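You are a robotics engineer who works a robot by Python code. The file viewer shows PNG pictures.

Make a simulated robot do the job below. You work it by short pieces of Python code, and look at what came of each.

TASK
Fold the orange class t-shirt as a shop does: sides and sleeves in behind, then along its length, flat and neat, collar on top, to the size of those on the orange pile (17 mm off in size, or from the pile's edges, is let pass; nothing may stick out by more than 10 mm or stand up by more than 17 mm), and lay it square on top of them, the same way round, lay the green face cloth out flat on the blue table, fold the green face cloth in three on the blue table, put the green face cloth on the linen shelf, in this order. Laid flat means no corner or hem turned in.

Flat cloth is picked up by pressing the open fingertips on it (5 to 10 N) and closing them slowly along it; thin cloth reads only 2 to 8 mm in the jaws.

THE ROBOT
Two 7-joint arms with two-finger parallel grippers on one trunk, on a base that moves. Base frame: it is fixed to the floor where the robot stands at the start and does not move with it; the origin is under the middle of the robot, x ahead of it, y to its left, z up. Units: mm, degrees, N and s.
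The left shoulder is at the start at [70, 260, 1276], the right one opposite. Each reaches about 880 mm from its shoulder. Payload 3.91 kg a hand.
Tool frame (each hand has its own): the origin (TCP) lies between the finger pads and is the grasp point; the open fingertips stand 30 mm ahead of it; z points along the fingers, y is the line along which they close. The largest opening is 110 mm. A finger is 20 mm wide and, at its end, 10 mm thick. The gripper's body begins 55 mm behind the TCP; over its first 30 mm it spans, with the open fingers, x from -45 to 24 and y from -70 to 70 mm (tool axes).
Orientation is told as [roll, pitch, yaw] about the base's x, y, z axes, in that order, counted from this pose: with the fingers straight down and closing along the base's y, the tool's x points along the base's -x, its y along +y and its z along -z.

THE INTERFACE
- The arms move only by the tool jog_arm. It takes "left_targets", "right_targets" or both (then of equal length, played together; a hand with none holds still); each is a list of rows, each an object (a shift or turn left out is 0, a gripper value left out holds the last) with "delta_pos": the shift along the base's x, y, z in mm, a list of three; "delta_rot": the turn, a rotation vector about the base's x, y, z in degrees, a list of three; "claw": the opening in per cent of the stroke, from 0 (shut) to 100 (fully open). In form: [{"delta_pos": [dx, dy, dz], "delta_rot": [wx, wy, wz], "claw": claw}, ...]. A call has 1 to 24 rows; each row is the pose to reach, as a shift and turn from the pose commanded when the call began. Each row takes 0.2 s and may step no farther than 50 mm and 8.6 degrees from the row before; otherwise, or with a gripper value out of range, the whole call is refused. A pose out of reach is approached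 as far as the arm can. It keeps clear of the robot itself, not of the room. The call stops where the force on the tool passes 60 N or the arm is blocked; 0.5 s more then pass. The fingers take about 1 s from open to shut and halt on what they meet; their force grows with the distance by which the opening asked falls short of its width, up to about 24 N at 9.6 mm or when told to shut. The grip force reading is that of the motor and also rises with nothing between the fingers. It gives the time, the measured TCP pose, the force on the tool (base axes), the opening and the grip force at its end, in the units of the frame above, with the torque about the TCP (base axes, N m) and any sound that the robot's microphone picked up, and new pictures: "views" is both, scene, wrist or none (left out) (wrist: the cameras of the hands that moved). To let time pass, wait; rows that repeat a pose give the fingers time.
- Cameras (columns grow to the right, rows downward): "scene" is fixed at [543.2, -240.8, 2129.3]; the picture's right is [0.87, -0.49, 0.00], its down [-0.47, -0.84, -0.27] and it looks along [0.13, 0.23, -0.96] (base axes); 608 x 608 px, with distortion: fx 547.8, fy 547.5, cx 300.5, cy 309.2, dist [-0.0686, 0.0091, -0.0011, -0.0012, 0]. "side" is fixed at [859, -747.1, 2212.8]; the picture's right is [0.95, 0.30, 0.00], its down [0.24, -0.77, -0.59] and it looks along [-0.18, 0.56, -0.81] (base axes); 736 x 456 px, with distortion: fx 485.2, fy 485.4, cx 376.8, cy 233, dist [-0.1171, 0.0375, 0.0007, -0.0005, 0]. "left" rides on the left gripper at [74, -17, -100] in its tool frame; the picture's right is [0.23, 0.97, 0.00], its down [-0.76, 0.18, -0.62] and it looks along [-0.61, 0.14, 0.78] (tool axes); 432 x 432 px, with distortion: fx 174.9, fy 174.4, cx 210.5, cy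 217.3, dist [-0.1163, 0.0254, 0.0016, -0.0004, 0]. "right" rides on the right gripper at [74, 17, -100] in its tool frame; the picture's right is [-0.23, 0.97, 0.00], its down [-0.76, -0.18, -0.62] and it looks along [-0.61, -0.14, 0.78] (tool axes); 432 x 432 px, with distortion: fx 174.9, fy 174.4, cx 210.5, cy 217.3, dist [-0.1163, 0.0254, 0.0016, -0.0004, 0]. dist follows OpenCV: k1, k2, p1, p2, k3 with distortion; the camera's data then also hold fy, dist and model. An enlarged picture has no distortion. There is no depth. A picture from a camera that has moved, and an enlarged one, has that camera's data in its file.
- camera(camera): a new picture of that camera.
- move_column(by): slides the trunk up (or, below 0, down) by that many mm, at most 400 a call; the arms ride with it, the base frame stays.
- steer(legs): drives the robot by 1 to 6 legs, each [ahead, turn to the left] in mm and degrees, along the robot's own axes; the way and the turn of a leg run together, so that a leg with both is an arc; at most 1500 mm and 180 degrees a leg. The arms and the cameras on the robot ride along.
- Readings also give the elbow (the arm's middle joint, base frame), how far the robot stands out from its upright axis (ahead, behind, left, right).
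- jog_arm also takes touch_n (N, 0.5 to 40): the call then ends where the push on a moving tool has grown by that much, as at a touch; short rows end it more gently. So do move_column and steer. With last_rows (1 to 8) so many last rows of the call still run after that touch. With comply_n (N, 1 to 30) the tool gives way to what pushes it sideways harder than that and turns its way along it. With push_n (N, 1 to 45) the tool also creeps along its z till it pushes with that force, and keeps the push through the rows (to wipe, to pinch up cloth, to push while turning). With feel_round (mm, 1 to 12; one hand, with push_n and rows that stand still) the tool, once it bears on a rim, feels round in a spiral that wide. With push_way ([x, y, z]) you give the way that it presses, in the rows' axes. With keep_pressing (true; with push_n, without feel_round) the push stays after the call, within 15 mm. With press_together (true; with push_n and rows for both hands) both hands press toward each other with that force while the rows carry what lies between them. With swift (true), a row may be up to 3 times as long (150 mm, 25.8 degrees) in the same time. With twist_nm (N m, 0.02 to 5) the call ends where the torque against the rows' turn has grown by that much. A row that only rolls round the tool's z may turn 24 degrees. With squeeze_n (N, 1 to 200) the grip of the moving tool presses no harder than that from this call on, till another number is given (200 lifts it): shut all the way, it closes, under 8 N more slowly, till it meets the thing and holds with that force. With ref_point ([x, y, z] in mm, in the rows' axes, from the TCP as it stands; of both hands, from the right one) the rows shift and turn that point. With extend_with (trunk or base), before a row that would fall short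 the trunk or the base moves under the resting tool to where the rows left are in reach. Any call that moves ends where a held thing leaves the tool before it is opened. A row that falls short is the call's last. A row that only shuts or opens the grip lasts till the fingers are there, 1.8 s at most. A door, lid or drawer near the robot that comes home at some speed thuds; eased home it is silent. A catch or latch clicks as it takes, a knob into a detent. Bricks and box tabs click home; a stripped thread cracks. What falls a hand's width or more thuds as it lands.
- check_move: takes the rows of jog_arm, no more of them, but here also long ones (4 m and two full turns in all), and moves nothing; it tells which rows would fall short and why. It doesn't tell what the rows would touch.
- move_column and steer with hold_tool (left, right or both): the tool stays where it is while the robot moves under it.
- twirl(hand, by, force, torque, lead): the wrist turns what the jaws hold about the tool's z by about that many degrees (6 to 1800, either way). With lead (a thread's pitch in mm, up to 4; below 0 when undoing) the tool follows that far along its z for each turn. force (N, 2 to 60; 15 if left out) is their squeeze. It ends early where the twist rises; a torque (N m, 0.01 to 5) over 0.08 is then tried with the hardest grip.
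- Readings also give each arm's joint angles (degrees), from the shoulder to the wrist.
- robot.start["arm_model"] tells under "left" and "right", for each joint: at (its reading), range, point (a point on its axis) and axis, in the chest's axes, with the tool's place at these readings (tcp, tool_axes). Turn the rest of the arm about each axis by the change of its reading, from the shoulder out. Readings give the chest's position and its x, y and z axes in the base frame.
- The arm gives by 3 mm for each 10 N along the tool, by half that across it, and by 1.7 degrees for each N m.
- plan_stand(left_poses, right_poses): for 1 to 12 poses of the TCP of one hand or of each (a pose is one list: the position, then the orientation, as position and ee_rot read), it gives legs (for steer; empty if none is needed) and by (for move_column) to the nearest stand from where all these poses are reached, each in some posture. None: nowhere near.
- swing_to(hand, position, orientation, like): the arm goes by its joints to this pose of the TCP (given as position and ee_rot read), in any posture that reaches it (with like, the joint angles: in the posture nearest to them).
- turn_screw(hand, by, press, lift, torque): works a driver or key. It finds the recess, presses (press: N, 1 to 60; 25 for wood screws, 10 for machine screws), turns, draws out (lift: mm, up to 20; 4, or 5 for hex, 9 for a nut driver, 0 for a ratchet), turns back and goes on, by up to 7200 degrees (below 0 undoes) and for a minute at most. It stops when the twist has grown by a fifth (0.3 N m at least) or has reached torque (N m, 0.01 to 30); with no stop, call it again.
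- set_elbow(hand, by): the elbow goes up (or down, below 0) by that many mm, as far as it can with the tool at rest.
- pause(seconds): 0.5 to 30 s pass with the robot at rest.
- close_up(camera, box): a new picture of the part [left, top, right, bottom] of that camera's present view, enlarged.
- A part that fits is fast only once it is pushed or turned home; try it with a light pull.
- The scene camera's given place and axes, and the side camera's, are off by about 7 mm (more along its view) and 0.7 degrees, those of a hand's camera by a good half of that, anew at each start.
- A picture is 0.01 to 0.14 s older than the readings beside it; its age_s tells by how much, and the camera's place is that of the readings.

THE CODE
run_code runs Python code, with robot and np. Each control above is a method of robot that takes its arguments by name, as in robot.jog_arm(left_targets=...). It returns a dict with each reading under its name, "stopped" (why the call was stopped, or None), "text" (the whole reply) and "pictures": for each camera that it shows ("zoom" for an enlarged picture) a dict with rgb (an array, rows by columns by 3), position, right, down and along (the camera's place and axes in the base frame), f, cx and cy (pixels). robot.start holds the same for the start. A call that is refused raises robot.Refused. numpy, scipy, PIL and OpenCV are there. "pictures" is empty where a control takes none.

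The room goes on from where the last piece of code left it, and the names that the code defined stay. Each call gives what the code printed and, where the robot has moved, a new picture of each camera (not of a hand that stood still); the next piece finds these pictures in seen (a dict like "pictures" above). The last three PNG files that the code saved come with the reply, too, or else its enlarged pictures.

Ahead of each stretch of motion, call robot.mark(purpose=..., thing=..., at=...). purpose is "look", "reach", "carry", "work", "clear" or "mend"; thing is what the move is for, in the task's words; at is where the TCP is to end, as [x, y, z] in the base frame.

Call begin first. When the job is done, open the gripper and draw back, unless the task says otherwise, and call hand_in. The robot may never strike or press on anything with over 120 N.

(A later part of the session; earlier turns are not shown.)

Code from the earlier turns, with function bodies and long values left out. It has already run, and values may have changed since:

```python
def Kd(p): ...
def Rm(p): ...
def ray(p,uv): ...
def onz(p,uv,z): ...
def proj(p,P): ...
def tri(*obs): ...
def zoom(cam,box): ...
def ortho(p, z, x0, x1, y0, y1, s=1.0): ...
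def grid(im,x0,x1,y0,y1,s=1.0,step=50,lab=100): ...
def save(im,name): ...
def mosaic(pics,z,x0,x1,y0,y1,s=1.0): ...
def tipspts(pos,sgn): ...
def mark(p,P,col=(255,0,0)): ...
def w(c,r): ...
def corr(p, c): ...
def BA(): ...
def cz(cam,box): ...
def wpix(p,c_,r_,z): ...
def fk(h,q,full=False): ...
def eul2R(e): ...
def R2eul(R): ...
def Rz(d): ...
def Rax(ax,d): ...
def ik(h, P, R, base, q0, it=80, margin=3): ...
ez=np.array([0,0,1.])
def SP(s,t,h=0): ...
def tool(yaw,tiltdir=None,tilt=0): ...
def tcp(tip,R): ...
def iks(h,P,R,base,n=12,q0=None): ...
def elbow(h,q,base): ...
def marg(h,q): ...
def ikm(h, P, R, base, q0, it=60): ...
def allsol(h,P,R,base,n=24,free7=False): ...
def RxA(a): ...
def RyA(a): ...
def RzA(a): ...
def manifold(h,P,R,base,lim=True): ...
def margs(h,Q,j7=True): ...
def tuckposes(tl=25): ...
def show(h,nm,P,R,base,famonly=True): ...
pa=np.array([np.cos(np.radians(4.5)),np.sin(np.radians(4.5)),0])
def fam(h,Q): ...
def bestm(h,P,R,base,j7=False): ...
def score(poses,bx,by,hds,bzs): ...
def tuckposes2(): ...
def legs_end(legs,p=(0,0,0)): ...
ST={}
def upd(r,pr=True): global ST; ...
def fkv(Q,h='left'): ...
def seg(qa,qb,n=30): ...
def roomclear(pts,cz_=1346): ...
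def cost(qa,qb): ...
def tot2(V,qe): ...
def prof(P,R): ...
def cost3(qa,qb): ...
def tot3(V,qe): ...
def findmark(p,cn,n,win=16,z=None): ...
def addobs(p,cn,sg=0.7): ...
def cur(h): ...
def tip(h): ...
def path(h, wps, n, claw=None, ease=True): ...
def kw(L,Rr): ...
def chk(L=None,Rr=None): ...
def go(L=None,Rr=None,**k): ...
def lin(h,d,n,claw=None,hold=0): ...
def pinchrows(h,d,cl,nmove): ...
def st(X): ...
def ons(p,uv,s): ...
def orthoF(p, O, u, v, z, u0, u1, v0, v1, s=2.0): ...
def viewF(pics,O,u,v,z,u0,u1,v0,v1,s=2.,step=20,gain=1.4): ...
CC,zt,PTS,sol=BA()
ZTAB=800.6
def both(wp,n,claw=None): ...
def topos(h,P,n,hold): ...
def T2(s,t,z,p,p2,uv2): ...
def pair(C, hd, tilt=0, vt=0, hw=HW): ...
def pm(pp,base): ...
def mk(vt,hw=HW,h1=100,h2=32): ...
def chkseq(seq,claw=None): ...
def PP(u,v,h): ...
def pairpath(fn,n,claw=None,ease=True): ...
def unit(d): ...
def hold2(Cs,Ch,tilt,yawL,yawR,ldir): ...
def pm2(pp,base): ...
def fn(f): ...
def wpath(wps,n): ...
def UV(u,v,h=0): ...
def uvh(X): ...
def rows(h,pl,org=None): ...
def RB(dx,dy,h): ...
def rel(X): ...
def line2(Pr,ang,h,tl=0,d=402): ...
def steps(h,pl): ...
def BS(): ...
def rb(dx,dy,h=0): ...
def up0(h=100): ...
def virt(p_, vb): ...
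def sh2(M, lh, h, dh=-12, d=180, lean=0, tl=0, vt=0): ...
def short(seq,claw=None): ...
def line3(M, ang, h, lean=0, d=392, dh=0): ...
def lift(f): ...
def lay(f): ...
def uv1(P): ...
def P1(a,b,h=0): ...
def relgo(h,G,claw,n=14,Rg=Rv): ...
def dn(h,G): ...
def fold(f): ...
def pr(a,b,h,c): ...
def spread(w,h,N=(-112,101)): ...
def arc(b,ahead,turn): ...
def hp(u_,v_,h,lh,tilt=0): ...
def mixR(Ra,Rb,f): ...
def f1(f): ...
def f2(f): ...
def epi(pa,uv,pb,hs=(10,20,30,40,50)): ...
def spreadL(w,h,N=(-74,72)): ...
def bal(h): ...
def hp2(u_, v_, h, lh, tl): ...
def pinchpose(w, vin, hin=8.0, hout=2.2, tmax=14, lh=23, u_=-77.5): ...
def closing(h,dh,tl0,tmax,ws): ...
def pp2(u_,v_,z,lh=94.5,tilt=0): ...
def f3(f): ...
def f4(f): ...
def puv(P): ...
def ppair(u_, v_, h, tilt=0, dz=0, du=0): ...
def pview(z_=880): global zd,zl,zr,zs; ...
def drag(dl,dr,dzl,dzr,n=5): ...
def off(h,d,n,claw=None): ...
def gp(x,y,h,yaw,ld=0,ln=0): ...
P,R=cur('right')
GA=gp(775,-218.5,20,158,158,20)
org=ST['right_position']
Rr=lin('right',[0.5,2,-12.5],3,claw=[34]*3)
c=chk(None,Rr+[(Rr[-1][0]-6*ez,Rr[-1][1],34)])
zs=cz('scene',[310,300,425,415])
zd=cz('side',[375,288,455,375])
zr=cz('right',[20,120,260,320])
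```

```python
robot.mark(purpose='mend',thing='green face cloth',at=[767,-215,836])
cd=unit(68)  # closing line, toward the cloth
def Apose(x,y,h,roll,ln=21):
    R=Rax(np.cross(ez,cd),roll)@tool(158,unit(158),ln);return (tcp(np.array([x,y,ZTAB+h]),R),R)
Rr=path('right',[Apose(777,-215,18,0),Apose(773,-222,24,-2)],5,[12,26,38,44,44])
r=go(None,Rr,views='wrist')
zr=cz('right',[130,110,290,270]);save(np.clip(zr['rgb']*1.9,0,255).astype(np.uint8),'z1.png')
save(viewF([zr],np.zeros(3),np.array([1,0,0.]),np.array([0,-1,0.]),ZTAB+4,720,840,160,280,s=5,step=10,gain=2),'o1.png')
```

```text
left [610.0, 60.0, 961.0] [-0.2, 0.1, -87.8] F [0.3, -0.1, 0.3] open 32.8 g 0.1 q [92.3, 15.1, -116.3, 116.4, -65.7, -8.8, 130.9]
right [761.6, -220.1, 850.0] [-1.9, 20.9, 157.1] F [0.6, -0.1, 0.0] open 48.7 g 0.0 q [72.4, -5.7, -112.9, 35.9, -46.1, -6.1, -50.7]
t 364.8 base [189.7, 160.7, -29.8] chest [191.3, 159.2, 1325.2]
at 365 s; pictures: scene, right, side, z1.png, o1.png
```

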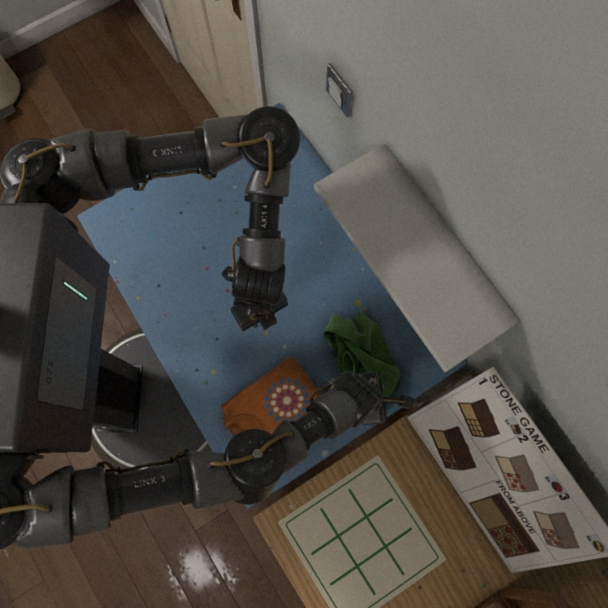

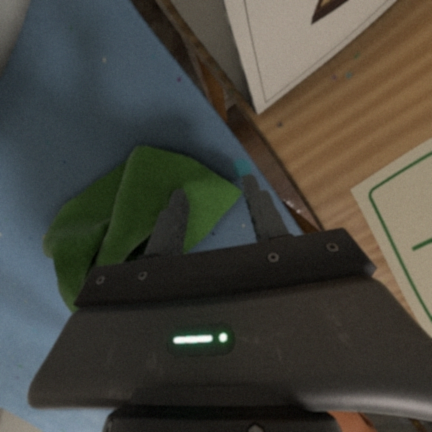

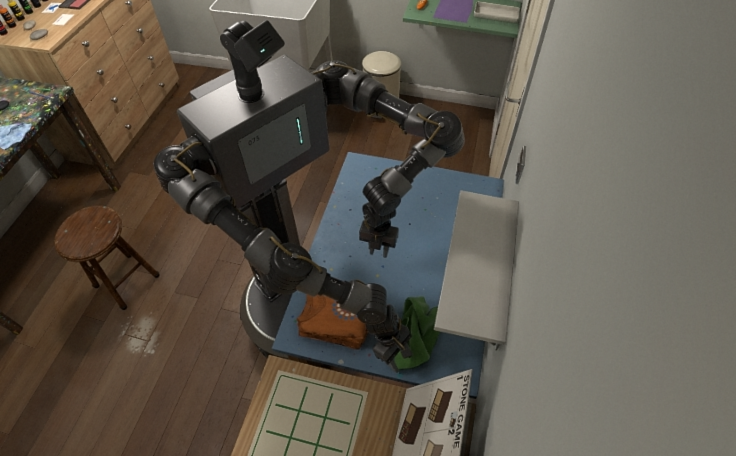

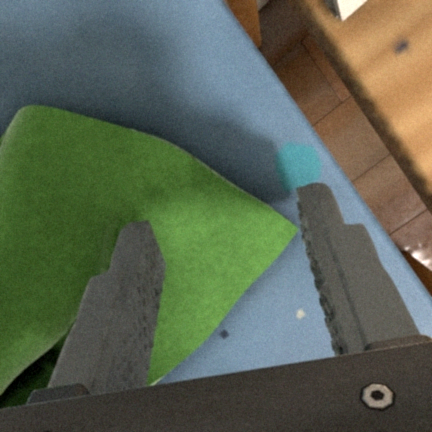

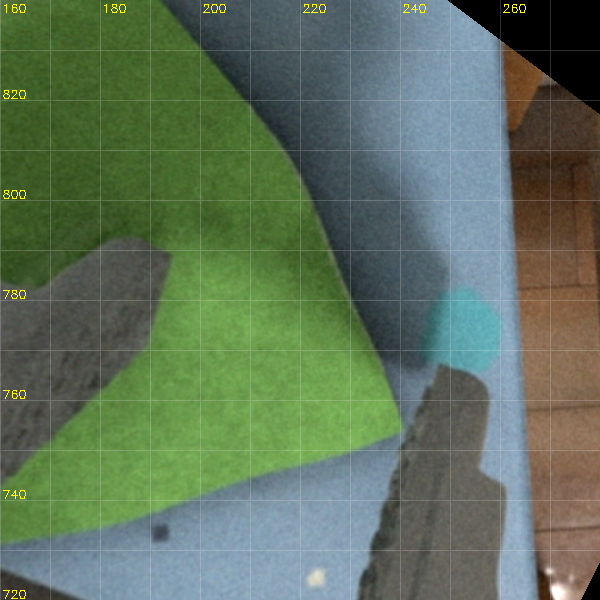

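```python
F0={h:np.array(ST[h+'_force']) for h in('left','right')};T0={h:np.array(ST[h+'_wrist_torque']) for h in('left','right')}
def bal2(h,d):
    F=np.array(ST[h+'_force'])-F0[h];Tq=np.array(ST[h+'_wrist_torque'])-T0[h];R=cur(h)[1]
    Tq=Tq-np.cross(0.03*R[:,2],F)
    return F.round(1),round(float(np.cross(d,ez)@Tq/F[2]*1000),1)
C=np.array([754,-240,0.])+38*unit(65)-7*unit(158);print(C)
Rr=path('right',[Apose(C[0],C[1],17,0.3,23),Apose(C[0],C[1],8,0.3,23)],4,[44]*4)
c=chk(None,Rr+[(Rr[-1][0]-4*ez+5*cd,Rr[-1][1],44)])
if 'every row' in c['text']:
    r=go(None,Rr)
    r=go(None,lin('right',[0,0,-2],1,hold=3),push_n=9,views='wrist');print(tip('right')-[0,0,ZTAB],bal2('right',cd))
    zr=cz('right',[130,110,290,270]);save(np.clip(zr['rgb']*1.9,0,255).astype(np.uint8),'z1.png')
```

```text
[ 776.5 -208.2    0. ]
every row is in reach
left [610.1, 60.0, 960.9] [-0.2, 0.2, -87.8] F [0.4, -0.1, 0.3] open 32.8 g 0.1 q [92.3, 15.0, -116.3, 116.4, -65.8, -8.8, 130.9]
right [765.2, -203.3, 836.3] [0.2, 22.8, 158.1] F [0.3, -0.2, 1.4] open 48.7 g 0.0 q [70.4, -8.9, -114.4, 33.0, -44.7, -8.6, -50.7]
t 365.8 base [189.7, 160.7, -29.8] chest [191.5, 159.2, 1325.2]
left [609.0, 60.3, 961.2] [-0.1, 0.1, -87.8] F [0.0, -0.4, 0.0] open 32.8 g 0.0 q [92.3, 15.0, -116.3, 116.4, -65.7, -8.9, 130.9]
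right [766.4, -203.5, 834.6] [0.1, 23.0, 158.1] F [-1.4, -0.5, 8.5] open 48.7 g 0.0 q [69.9, -9.8, -114.7, 30.6, -44.3, -7.6, -51.6]
t 366.8 base [189.7, 160.7, -29.8] chest [190.0, 159.8, 1325.3]
[ 777.3 -207.9    6.4] (array([-2. , -0.4,  8.5]), 12.2)
at 367 s; pictures: scene, right, side, z1.png
```

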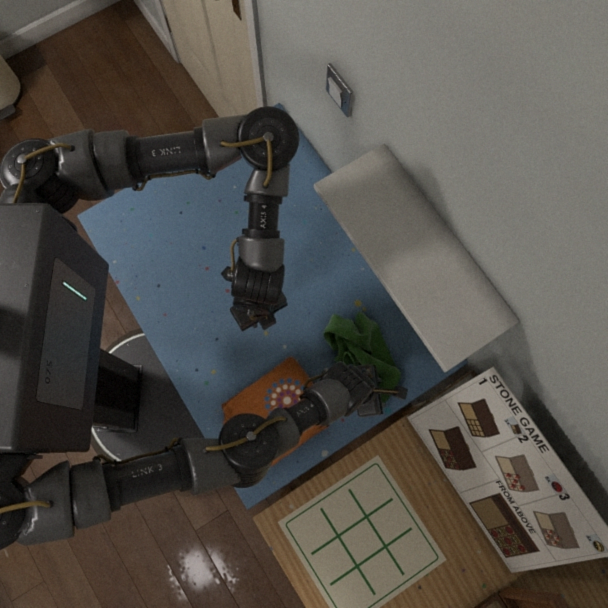

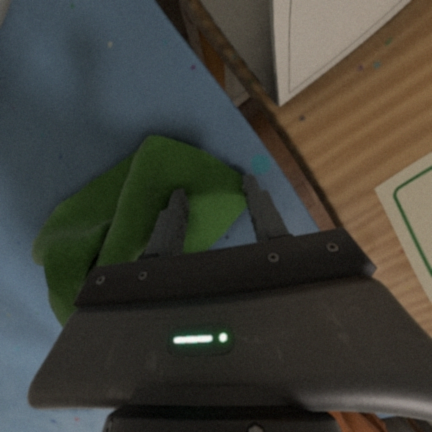

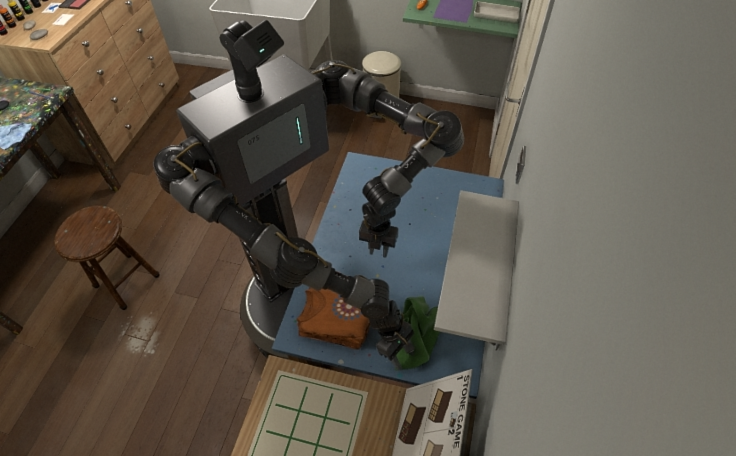

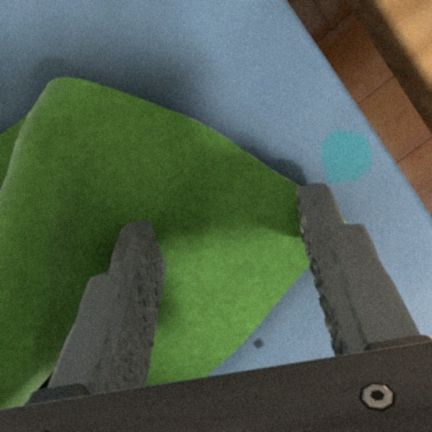

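```python
r=go(None,pinchrows('right',5*cd,[40,36,32,28,24,22],6),push_n=9,views='wrist');print(tip('right')-[0,0,ZTAB],bal2('right',cd))
zr=cz('right',[150,120,280,250]);save(np.clip(zr['rgb']*1.9,0,255).astype(np.uint8),'z1.png')
```

```text
left [609.3, 60.5, 961.3] [-0.1, 0.1, -87.8] F [-0.2, -0.4, 0.3] open 32.8 g 0.1 q [92.3, 15.1, -116.3, 116.4, -65.7, -8.9, 130.9]
right [769.3, -199.6, 834.5] [0.0, 22.9, 158.5] F [-1.6, -1.5, 11.3] open 24.1 g 0.7 q [69.6, -10.9, -115.0, 28.6, -44.2, -6.6, -52.3]
t 374.2 base [189.7, 160.7, -29.8] chest [190.3, 160.0, 1325.2]
[ 780.2 -203.9    6.3] (array([-2.2, -1.4, 11.3]), 3.9)
at 374 s; pictures: scene, right, side, z1.png
```

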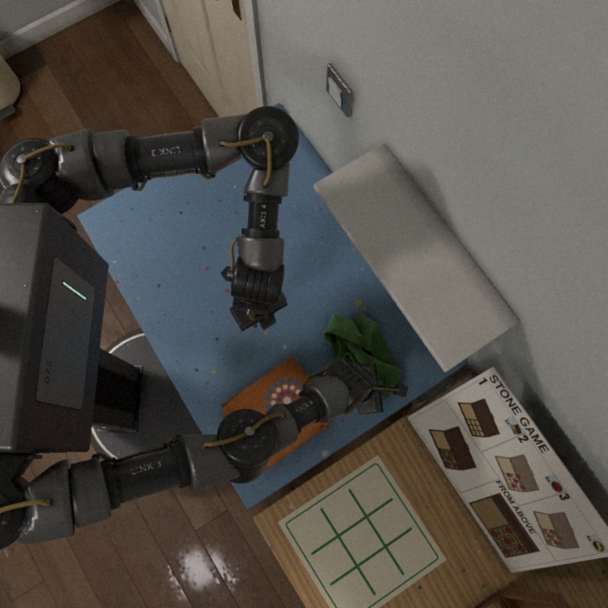

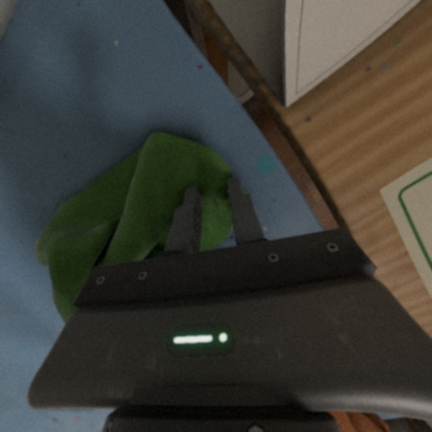

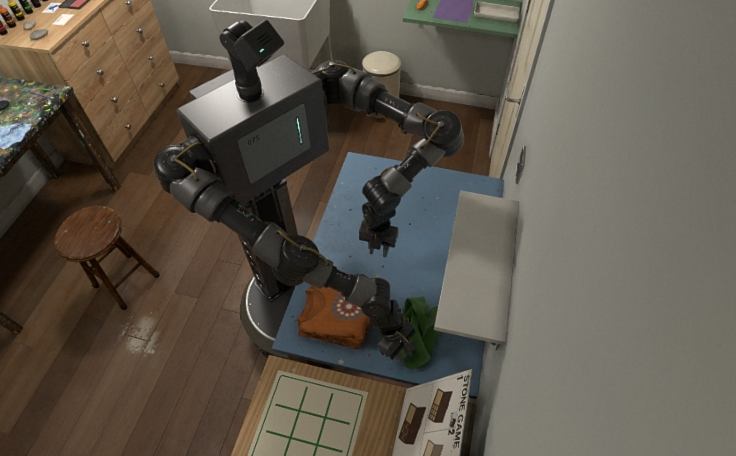

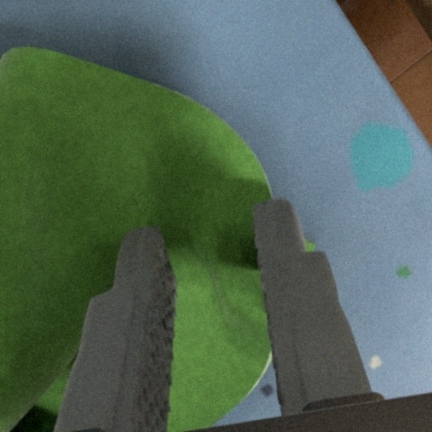

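```python
r=go(None,pinchrows('right',4*cd,[18,14,10,5,0,0],4),push_n=8,views='wrist');print(tip('right')-[0,0,ZTAB],bal2('right',cd))
zr=cz('right',[150,120,280,250]);save(np.clip(zr['rgb']*1.9,0,255).astype(np.uint8),'z1.png')
```

```text
left [609.2, 60.3, 961.4] [-0.1, 0.1, -87.8] F [-0.2, -0.5, 0.2] open 32.8 g 0.0 q [92.3, 15.1, -116.3, 116.4, -65.7, -8.9, 130.9]
right [770.8, -196.4, 834.6] [0.2, 23.1, 158.2] F [-0.7, -2.4, 8.9] open 6.4 g 2.9 q [69.3, -11.8, -115.0, 27.4, -44.4, -6.6, -52.2]
t 381.2 base [189.7, 160.7, -29.8] chest [190.1, 159.6, 1325.2]
[ 781.7 -200.9    6.4] (array([-1.3, -2.3,  8.9]), 3.4)
at 381 s; pictures: scene, right, side, z1.png
```

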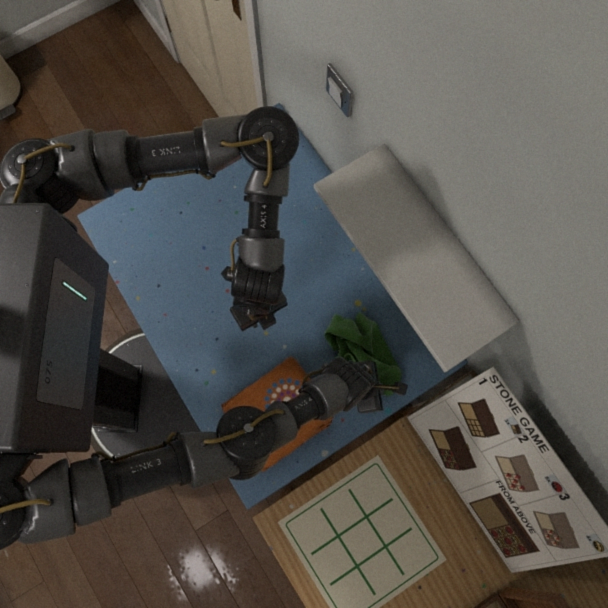

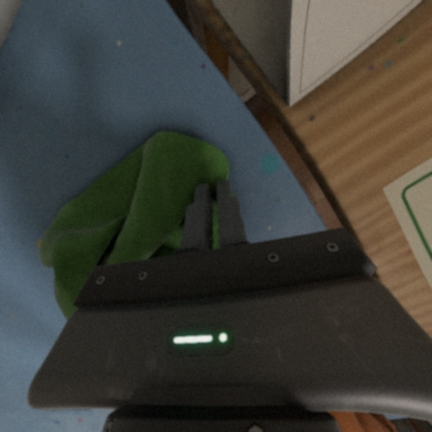

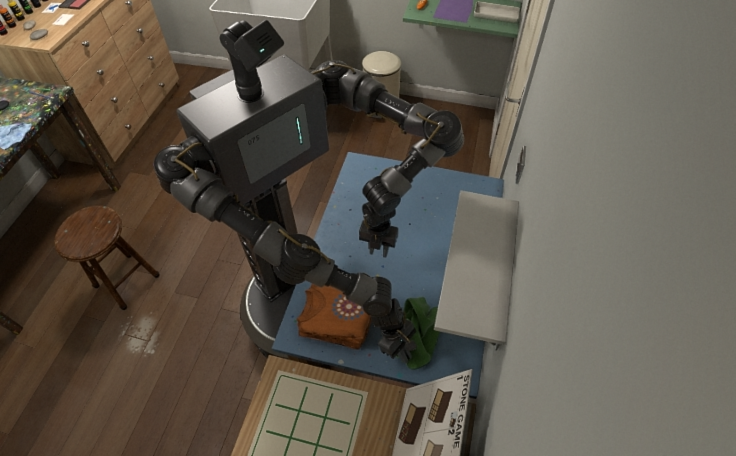

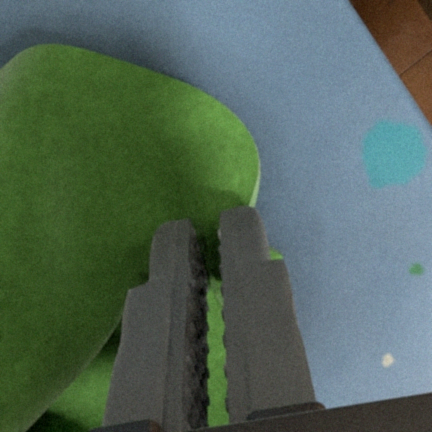

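```python
P,R=cur('right')
Rr=[(P+2*ez,R,0)]*2
org=ST['right_position'];ST['right_position']=list(Rr[0][0])
Rr+=path('right',[Apose(776,-210,45,0,23),Apose(748,-268,128,0,20)],9,[0]*9)
ST['right_position']=org
c=chk(None,Rr)
if 'every row' in c['text']:
    robot.mark(purpose='work',thing='green face cloth',at=[float(x) for x in Rr[-1][0]])
    r=go(None,Rr,views='wrist')
    zs=cz('scene',[300,300,425,425]);zd=cz('side',[365,285,455,375]);zl2=cz('left',[230,170,330,270])
    save(np.clip(zd['rgb']*2.0,0,255).astype(np.uint8),'z2.png');save(np.clip(zs['rgb']*2.0,0,255).astype(np.uint8),'z1.png');save(np.clip(zl2['rgb']*2.0,0,255).astype(np.uint8),'z3.png')
```

```text
every row is in reach
left [610.1, 60.0, 961.0] [-0.2, 0.2, -87.8] F [0.1, -0.5, 0.0] open 32.8 g 0.1 q [92.3, 15.1, -116.3, 116.4, -65.7, -8.8, 130.9]
right [737.6, -263.4, 953.6] [-0.3, 19.8, 158.0] F [0.4, -0.2, 0.1] open 3.9 g 23.8 q [84.0, 6.6, -106.7, 58.9, -58.0, -10.3, -44.9]
t 383.9 base [189.7, 160.7, -29.8] chest [191.5, 159.2, 1325.2]
at 384 s; pictures: scene, right, side, z2.png, z1.png, z3.png
```

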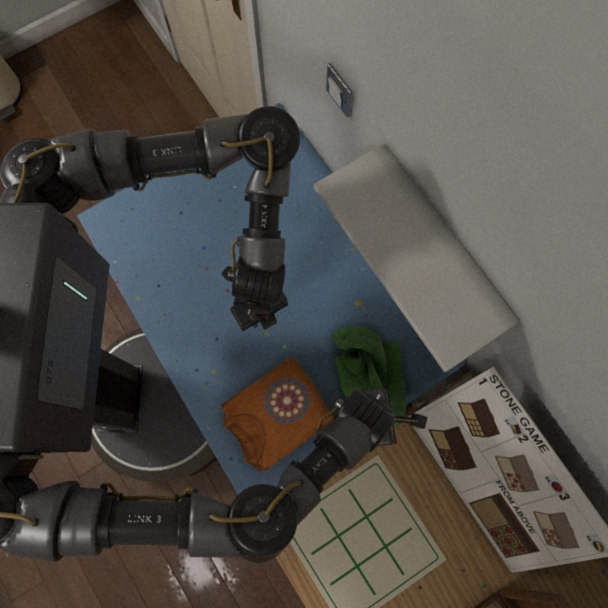

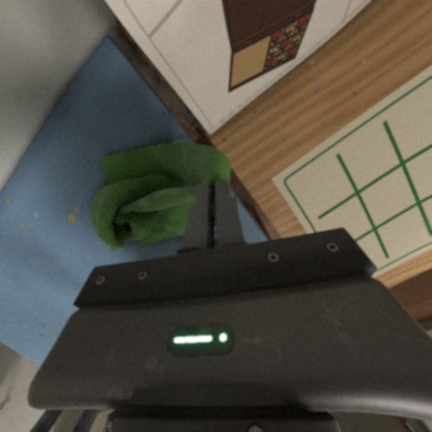

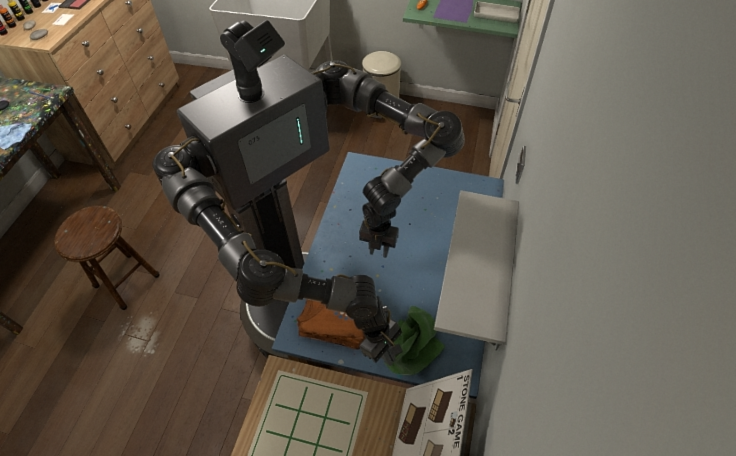

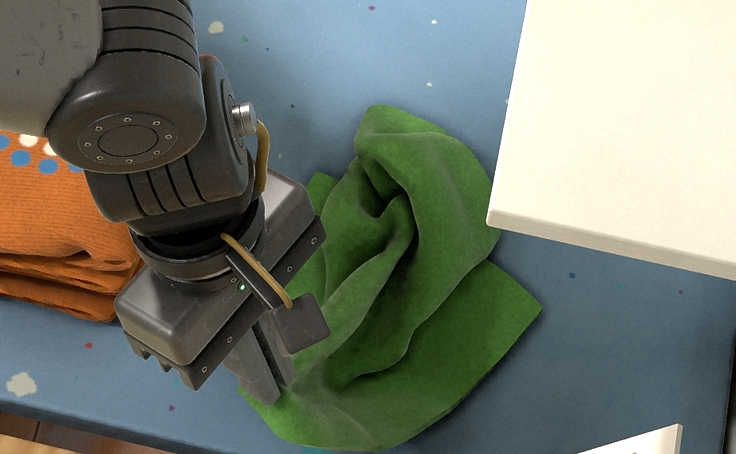

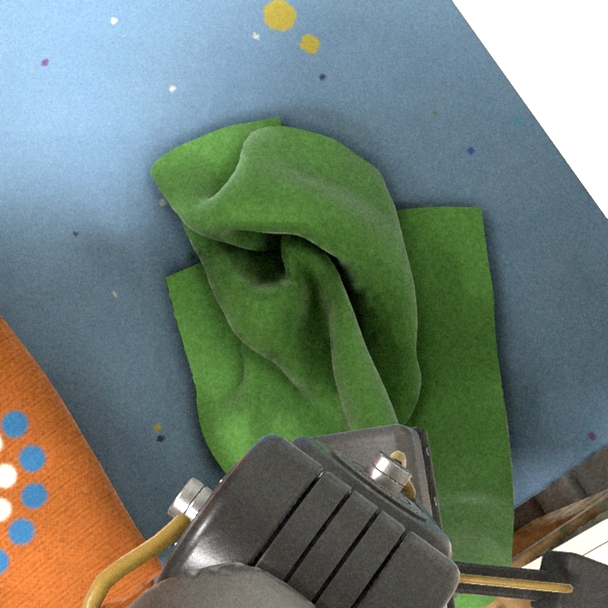

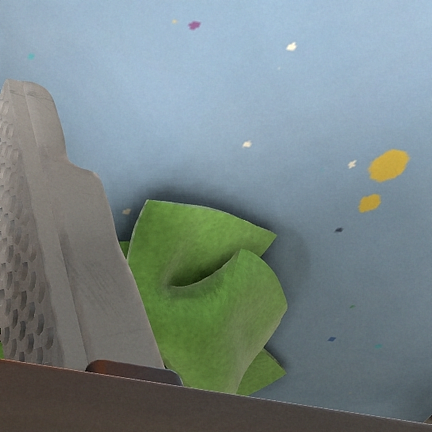

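```python
print(tri((zs,(166,277)),(zd,(316,172))),tri((zs,(151,170)),(zd,(369,106)),(zl2,(147,200))),tri((zs,(199,264)),(zd,(338,181))),tri((zs,(241,341)),(zd,(324,290))))
save(np.hstack([viewF([p_],np.zeros(3),np.array([1,0,0.]),np.array([0,-1,0.]),ZTAB+4,680,880,0,220,s=2.6,step=20,gain=2) for p_ in (zs,zd)]),'o1.png')
```

```text
(array([727.4, -80.8, 806.9]), [0.1, 0.1]) (array([746.9, -29. , 811.1]), [1.0, 1.6, 1.9]) (array([743.7, -84.3, 811.9]), [1.2, 1.2]) (array([ 751.9, -123.5,  734.8]), [4.0, 4.0])
at 384 s; pictures: o1.png
```

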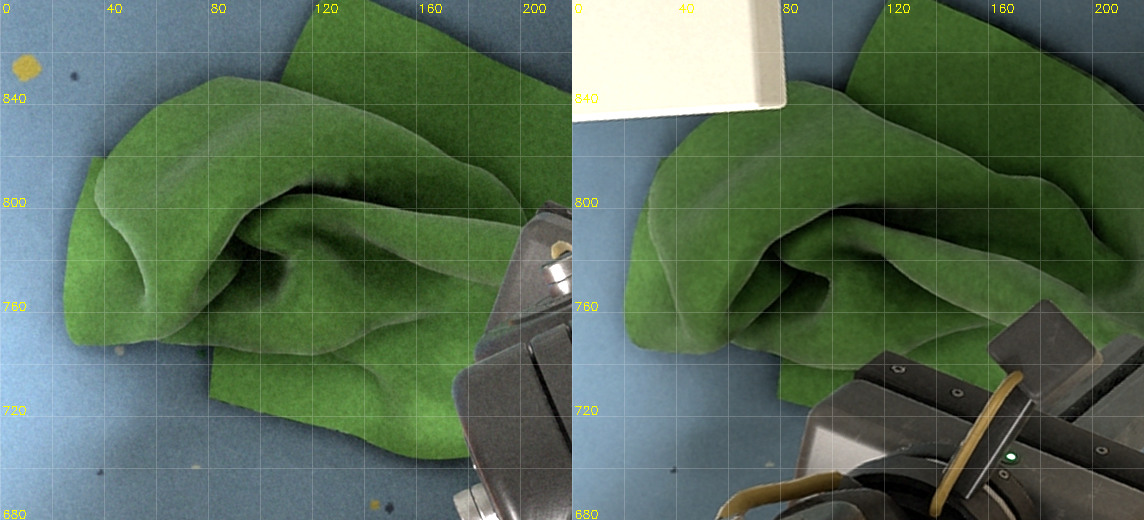

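```python
a=robot.camera(camera='scene'); b=robot.camera(camera='side')
from PIL import Image
Image.fromarray(a['pictures']['scene']['rgb']).save('s1.png'); Image.fromarray(b['pictures']['side']['rgb']).save('s2.png')
print(a['text'][:3000])
```

```text
taken
at 384 s; pictures: s1.png, s2.png
```

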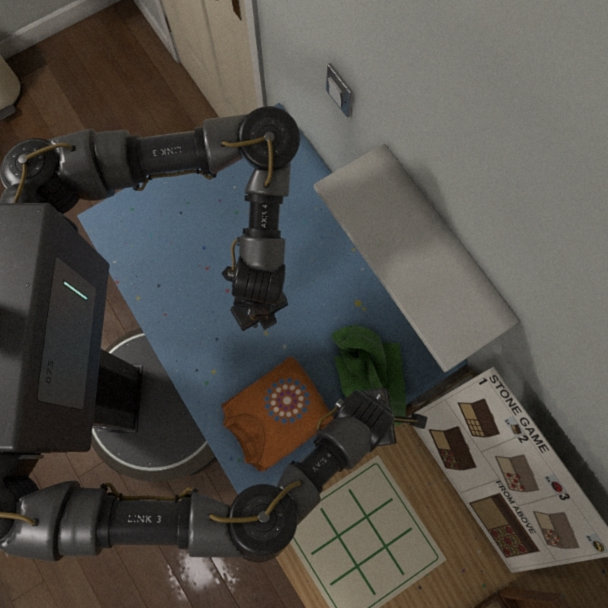

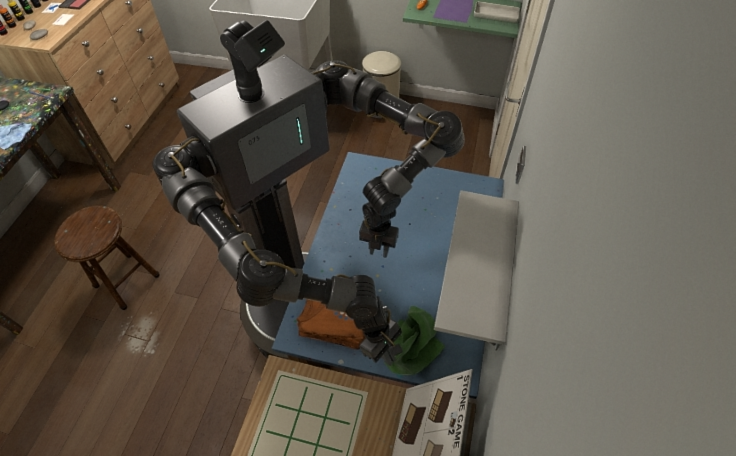

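```python
pz=cz('scene',[320,310,430,420]); 
pl=robot.camera(camera='left')['pictures']['left']
pr=robot.camera(camera='right')['pictures']['right']
print(pz.keys())
im=viewF([pz],np.zeros(3),unit(0),unit(-90),ZTAB+5,660,900,0,260,s=3.2,step=20,gain=2.0)
save(im,'v1.png')
ps=cz('side',[370,290,460,380])
save(np.clip(ps['rgb']*1.8,0,255).astype(np.uint8),'v2.png')
save(np.clip(np.hstack([pl['rgb'],pr['rgb']])*1.5,0,255).astype(np.uint8),'v3.png')
print(CC.keys()); print(ST['left_position'],ST['left_ee_rot'],ST['left_joint angles'],ST['right_joint angles'])
```

```text
dict_keys(['position', 'right', 'down', 'along', 'f', 'cx', 'cy', 'age_s', 'rgb'])
dict_keys(['scene', 'side', 'left', 'right'])
[610.1, 60.0, 961.0] [-0.2, 0.2, -87.8] [92.3, 15.1, -116.3, 116.4, -65.7, -8.8, 130.9] [84.0, 6.6, -106.7, 58.9, -58.0, -10.3, -44.9]
at 384 s; pictures: v1.png, v2.png, v3.png
```

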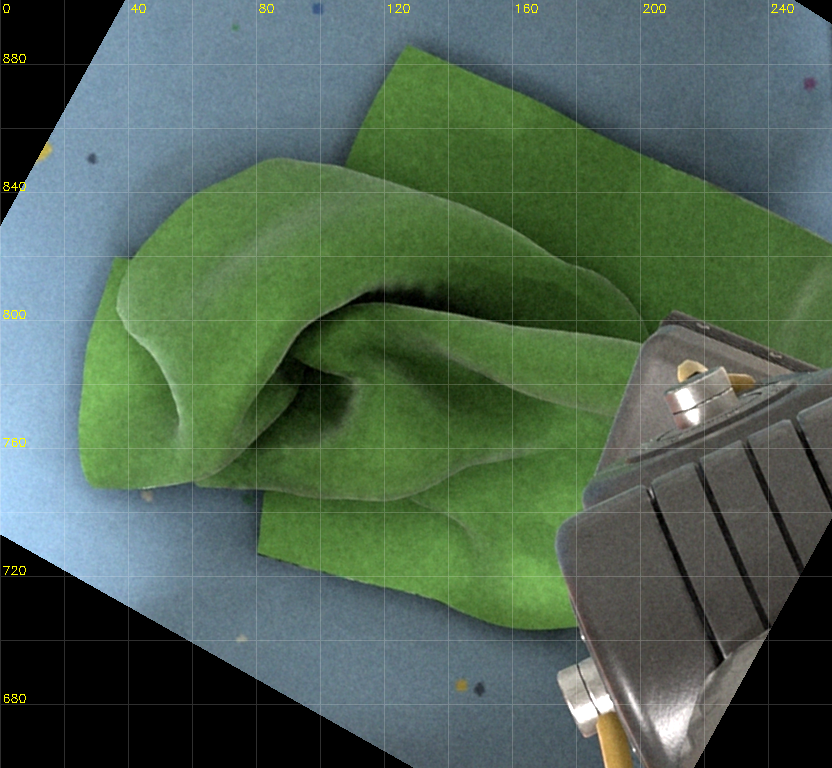

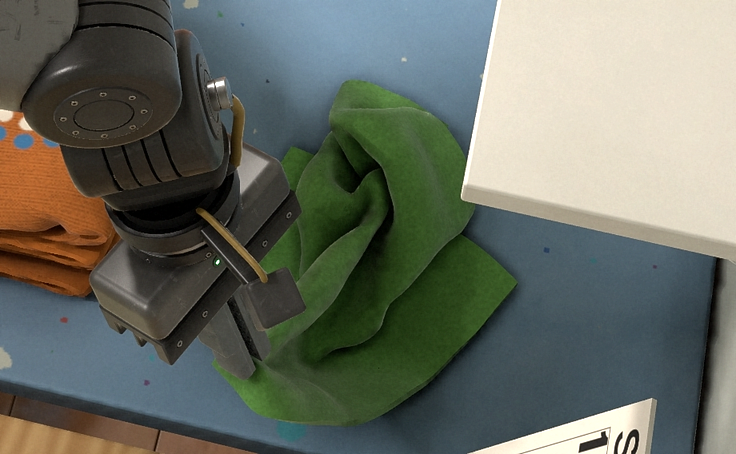

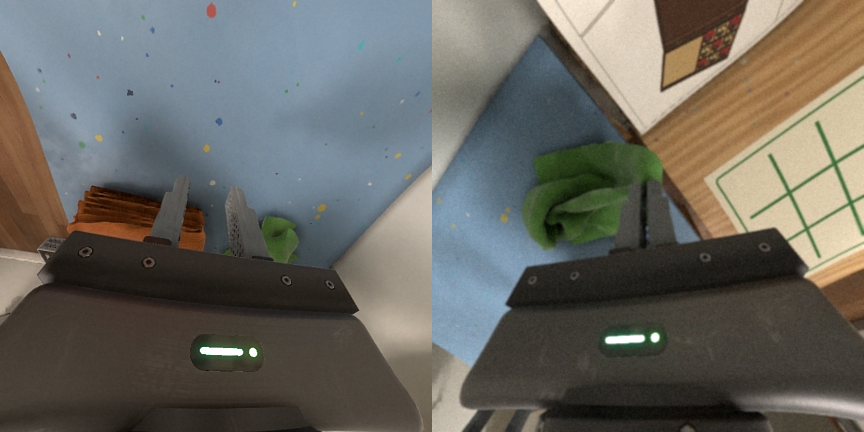

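```python
am=robot.start['arm_model']
print(am['left'])
print(ST['text'][:1800])
for yaw in (165.5,345.5):
    tgt=gp(727,-113,10,yaw)
    mid=gp(700,-70,90,yaw)
    pl_=path('left',[mid,tgt],18,claw=(30,44))
    print(yaw,steps('left',pl_)); chk(pl_,None)
```

```text
{'at': [150.43, 2.26, 145.44, 65.56, 83.7, 75.3, -128.39], 'range': [[-66.0, 170.0], [-23.0, 147.0], [-147.0, 147.0], [2.0, 144.0], [-84.0, 84.0], [-115.0, 115.0], [-172.0, 172.0]], 'point': [[69.8, 187.7, 0.1], [69.8, 260.1, 0.1], [125.7, 264.5, 98.8], [278.2, 292.6, 315.8], [479.4, 410.0, 339.3], [525.8, 351.1, 319.7], [525.9, 351.0, 264.7]], 'axis': [[0.0, -1.0, -0.0001], [-0.8698, 0.0, 0.4933], [-0.4929, -0.0394, -0.8692], [-0.5095, 0.8229, 0.2516], [-0.1569, 0.1987, -0.9674], [0.785, 0.6195, -0.0001], [-0.0003, 0.0006, 1.0]], 'slides': [False, False, False, False, False, False, False], 'tcp': [525.9, 351.0, 129.7], 'tool_axes': [[-1.0, 0.002, -0.0003], [0.002, 1.0, -0.0006], [0.0003, -0.0006, -1.0]]}
time: 383.9
left_position: [610.1, 60.0, 961.0]
left_ee_rot: [-0.2, 0.2, -87.8]
left_force: [0.1, -0.5, 0.0]
left_wrist_torque: [0.08, 0.03, -0.02]
left_opening: 32.8
left_grasp_force: 0.1
left_joint angles: [92.3, 15.1, -116.3, 116.4, -65.7, -8.8, 130.9]
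left_elbow: [740.0, 227.0, 1327.0]
right_position: [737.6, -263.4, 953.6]
right_ee_rot: [-0.3, 19.8, 158.0]
right_force: [0.4, -0.2, 0.1]
right_wrist_torque: [0.03, 0.09, -0.01]
right_opening: 3.9
right_grasp_force: 23.8
right_joint angles: [84.0, 6.6, -106.7, 58.9, -58.0, -10.3, -44.9]
right_elbow: [442.0, -300.0, 1277.0]
right joints allow a turn about the tool's z of: [360.0, -150.0]
trunk travel left (down, up): [-835.0, 105.0]
robot x, y, heading: [189.7, 160.7, -29.8]
stands out: [740.0, 280.0, 400.0, 350.0]
chest position: [191.5, 159.2, 1325.2]
chest axes: [[0.8676, -0.4973, -0.0002], [0.4973, 0.8676, 0.0], [0.0002, -0.0001, 1.0]]
165.5 (np.float64(36.9), np.float64(7.7))
every row is in reach
345.5 (np.float64(30.7), np.float64(5.6))
every row is in reach
at 384 s; pictures: scene, side
```

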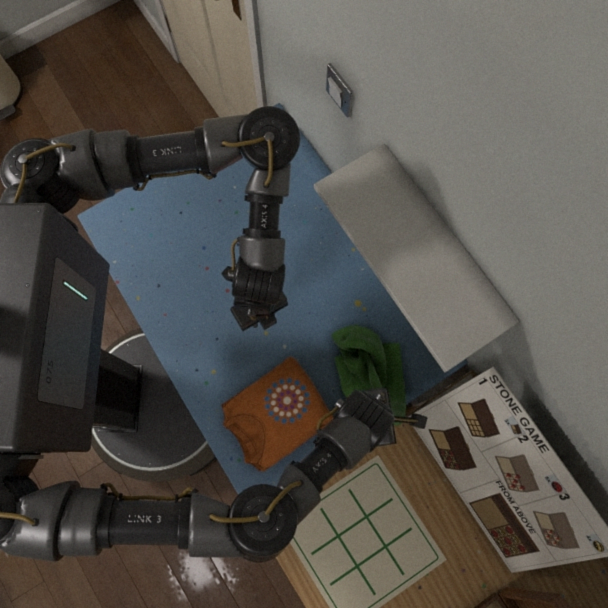

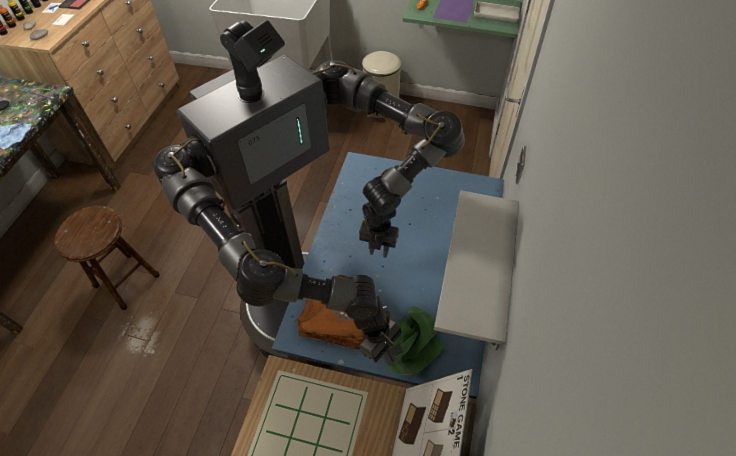

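```python
robot.mark(purpose='reach',thing='green face cloth',at=[724,-117,835])
L=path('left',[gp(695,-65,100,190),gp(720,-113,38,165.5)],18,claw=(33,44))
RA=Rax(np.cross(ez,unit(248)),15)@tool(158,unit(158),20)
Rr=path('right',[(tcp(np.array([747,-256,ZTAB+128]),RA),RA)],18)
print(steps('left',L),steps('right',Rr))
r=chk(L,Rr)
if 'every row' in r['text'] and steps('left',L)[1]<8.5:
    L=L+[L[-1]]*2;Rr=Rr+[Rr[-1]]*2
    go(L,Rr)
    pl=corr(robot.camera(camera='left')['pictures']['left'],CC['left']) if False else robot.camera(camera='left')['pictures']['left']
    z=cz('left',[130,110,300,280]);save(np.clip(z['rgb']*1.6,0,255).astype(np.uint8),'v1.png')
    ps=cz('side',[360,280,460,380]);save(np.clip(ps['rgb']*1.8,0,255).astype(np.uint8),'v2.png')
    im=viewF([z],np.zeros(3),unit(0),unit(-90),ZTAB+4,660,800,40,200,s=5,step=10,gain=1.8);save(im,'v3.png')
```

```text
(np.float64(24.0), np.float64(6.5)) (np.float64(0.4), np.float64(0.9))
every row is in reach
left [719.4, -113.2, 868.6] [-0.2, -0.1, 165.3] F [0.2, -0.3, 0.4] open 46.8 g 0.0 q [80.6, -11.6, -128.8, 44.5, -56.3, 18.1, -10.0]
right [734.9, -258.7, 955.9] [-15.8, 19.4, 152.6] F [0.8, -0.3, 0.0] open 3.9 g 23.5 q [81.5, 14.8, -101.7, 65.0, -49.3, -4.8, -45.7]
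t 388.3 base [189.7, 160.7, -29.8] chest [191.2, 159.2, 1324.8]
at 388 s; pictures: scene, right, left, side, v1.png, v2.png, v3.png
```

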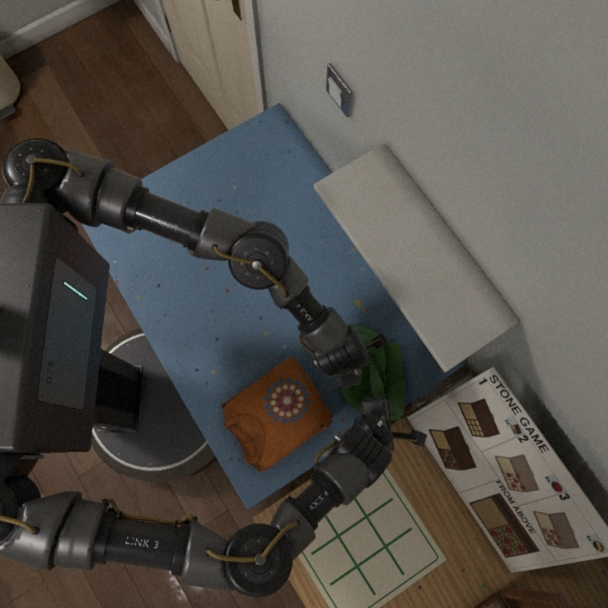

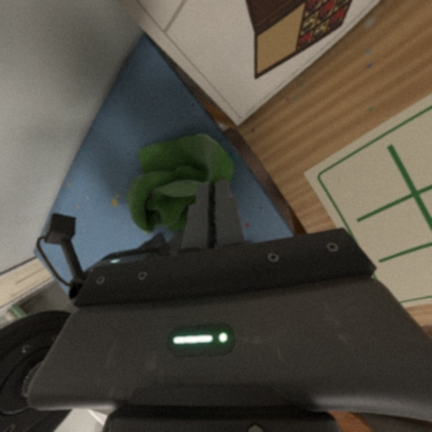

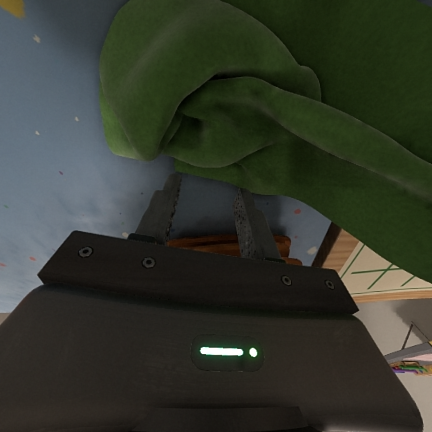

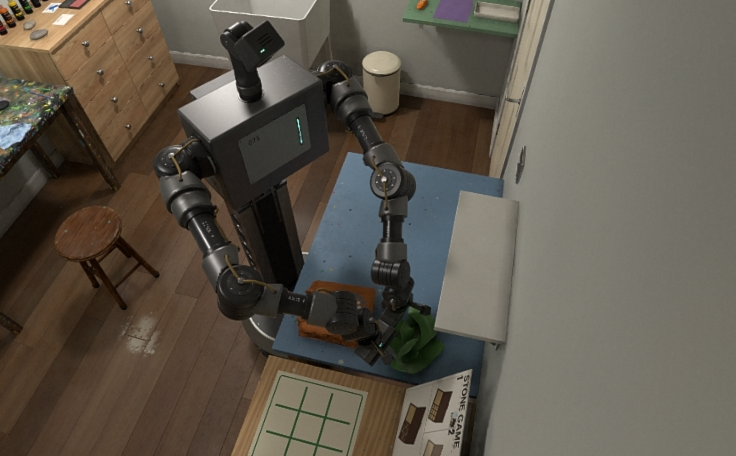

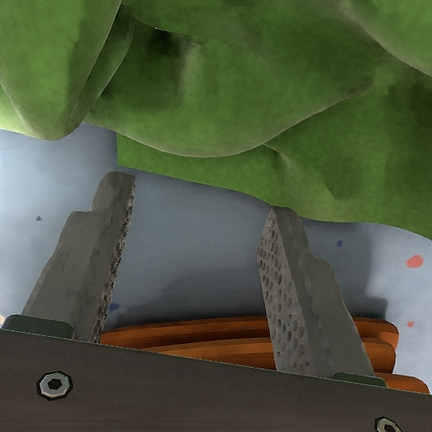

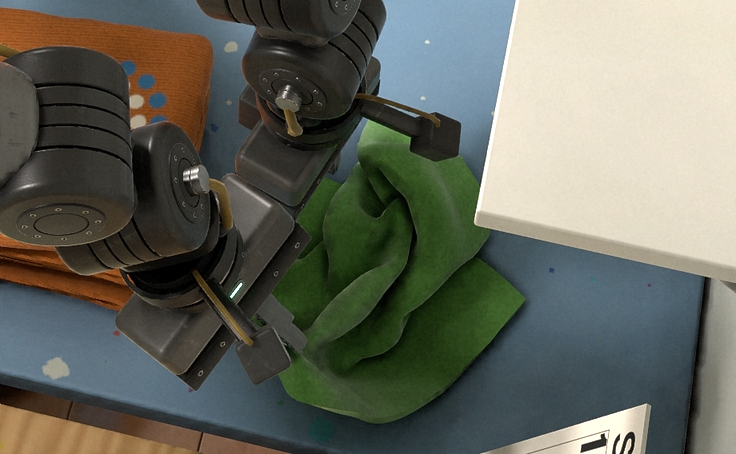

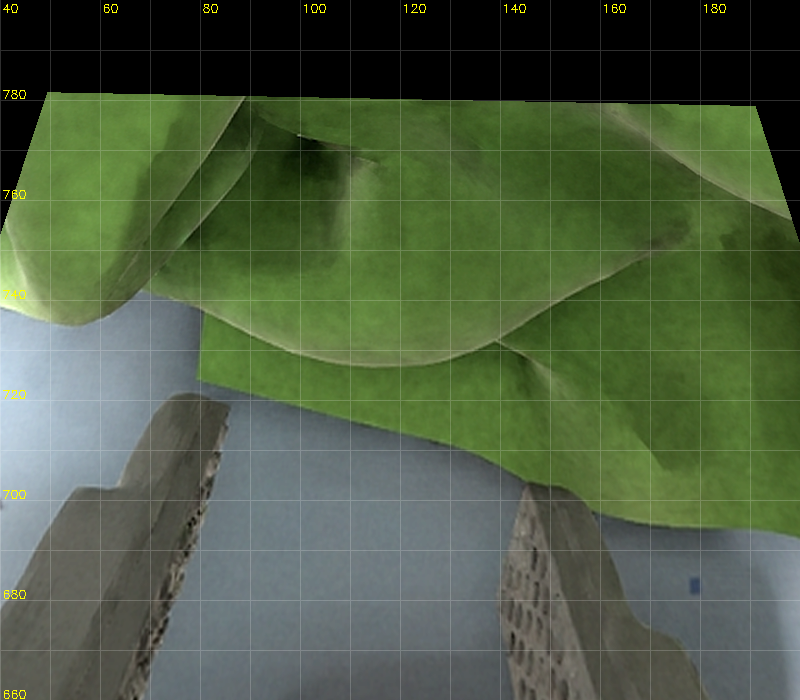

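```python
F0['left']=np.array(ST['left_force']);T0['left']=np.array(ST['left_wrist_torque'])
robot.mark(purpose='reach',thing='green face cloth',at=[723,-116,833])
L=path('left',[gp(721.5,-115,22,165.5),gp(723.5,-116,6,165.5)],5,claw=[45]*5)
go(L,None)
go(lin('left',[0,0,0],1,claw=[45]*5,hold=4),None,push_n=8)
print(tip('left')-[0,0,ZTAB],bal2('left',unit(75.5)))
z=cz('left',[130,110,300,280]);save(np.clip(z['rgb']*1.6,0,255).astype(np.uint8),'v1.png')
```

```text
left [723.7, -116.4, 837.2] [0.4, 0.2, 165.3] F [0.3, -0.6, 0.7] open 49.8 g 0.1 q [74.5, -14.9, -130.0, 32.0, -55.9, 20.0, -16.2]
right [734.9, -258.9, 955.4] [-15.8, 19.4, 152.6] F [0.3, -0.1, 0.0] open 3.9 g 24.3 q [81.5, 14.8, -101.8, 65.0, -49.3, -4.9, -45.8]
t 389.6 base [189.7, 160.7, -29.8] chest [191.5, 159.0, 1325.3]
left [724.1, -116.5, 834.0] [0.4, 0.3, 165.4] F [-0.7, 1.0, 8.2] open 49.8 g 0.0 q [73.7, -15.7, -131.3, 29.8, -55.5, 21.3, -16.6]
right [734.1, -258.5, 956.0] [-15.8, 19.5, 152.6] F [0.3, -0.2, -0.2] open 3.9 g 23.9 q [81.5, 14.8, -101.8, 64.9, -49.3, -4.9, -45.8]
t 390.8 base [189.7, 160.7, -29.8] chest [190.3, 159.6, 1325.4]
[ 724.2 -116.7    3.4] (array([-0.9,  1.3,  7.8]), -0.9)
at 391 s; pictures: scene, left, side, v1.png
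```

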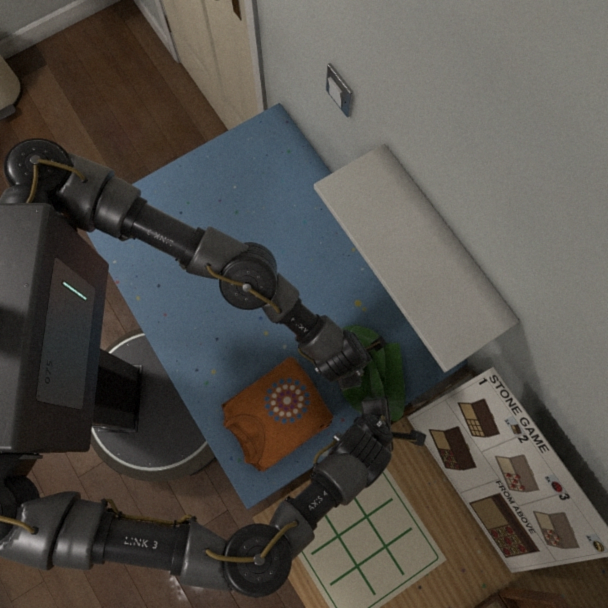

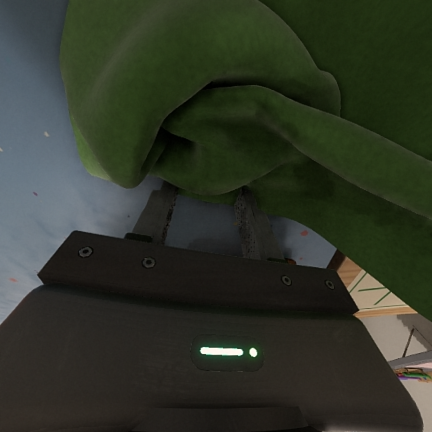

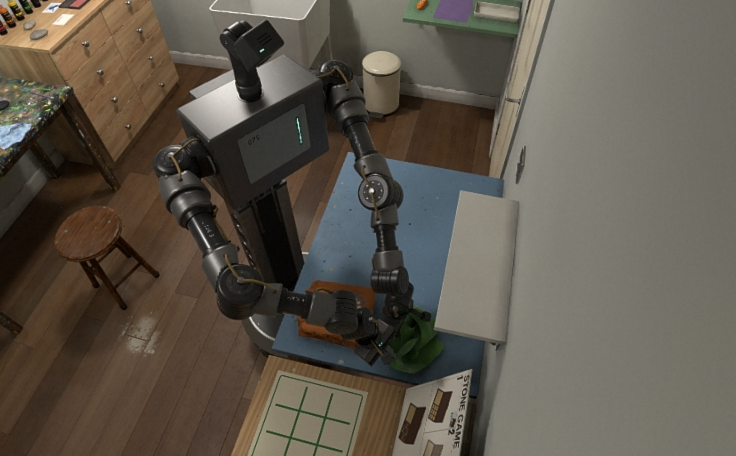

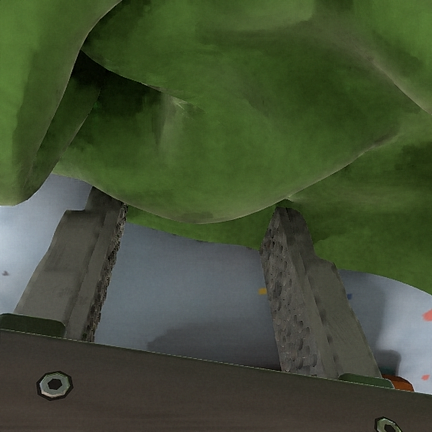

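```python
robot.mark(purpose='work',thing='green face cloth',at=[722,-123,834])
cl=list(np.arange(41,0,-4))+[0,0,0,0]
go(pinchrows('left',-7*unit(75.5),cl,11),None,push_n=8)
z=cz('left',[130,110,300,280]);save(np.clip(z['rgb']*1.6,0,255).astype(np.uint8),'v1.png')
```

```text
left [723.0, -122.9, 834.0] [0.1, 0.5, 165.7] F [0.6, 2.2, 8.3] open 7.3 g 4.2 q [72.5, -18.5, -134.6, 24.6, -55.4, 24.9, -16.7]
right [734.3, -258.3, 956.2] [-15.7, 19.4, 152.6] F [0.5, -0.3, -0.2] open 3.9 g 24.2 q [81.5, 14.8, -101.8, 65.0, -49.3, -4.9, -45.8]
t 405.6 base [189.7, 160.7, -29.8] chest [190.6, 159.9, 1325.3]
at 406 s; pictures: scene, left, side, v1.png
```

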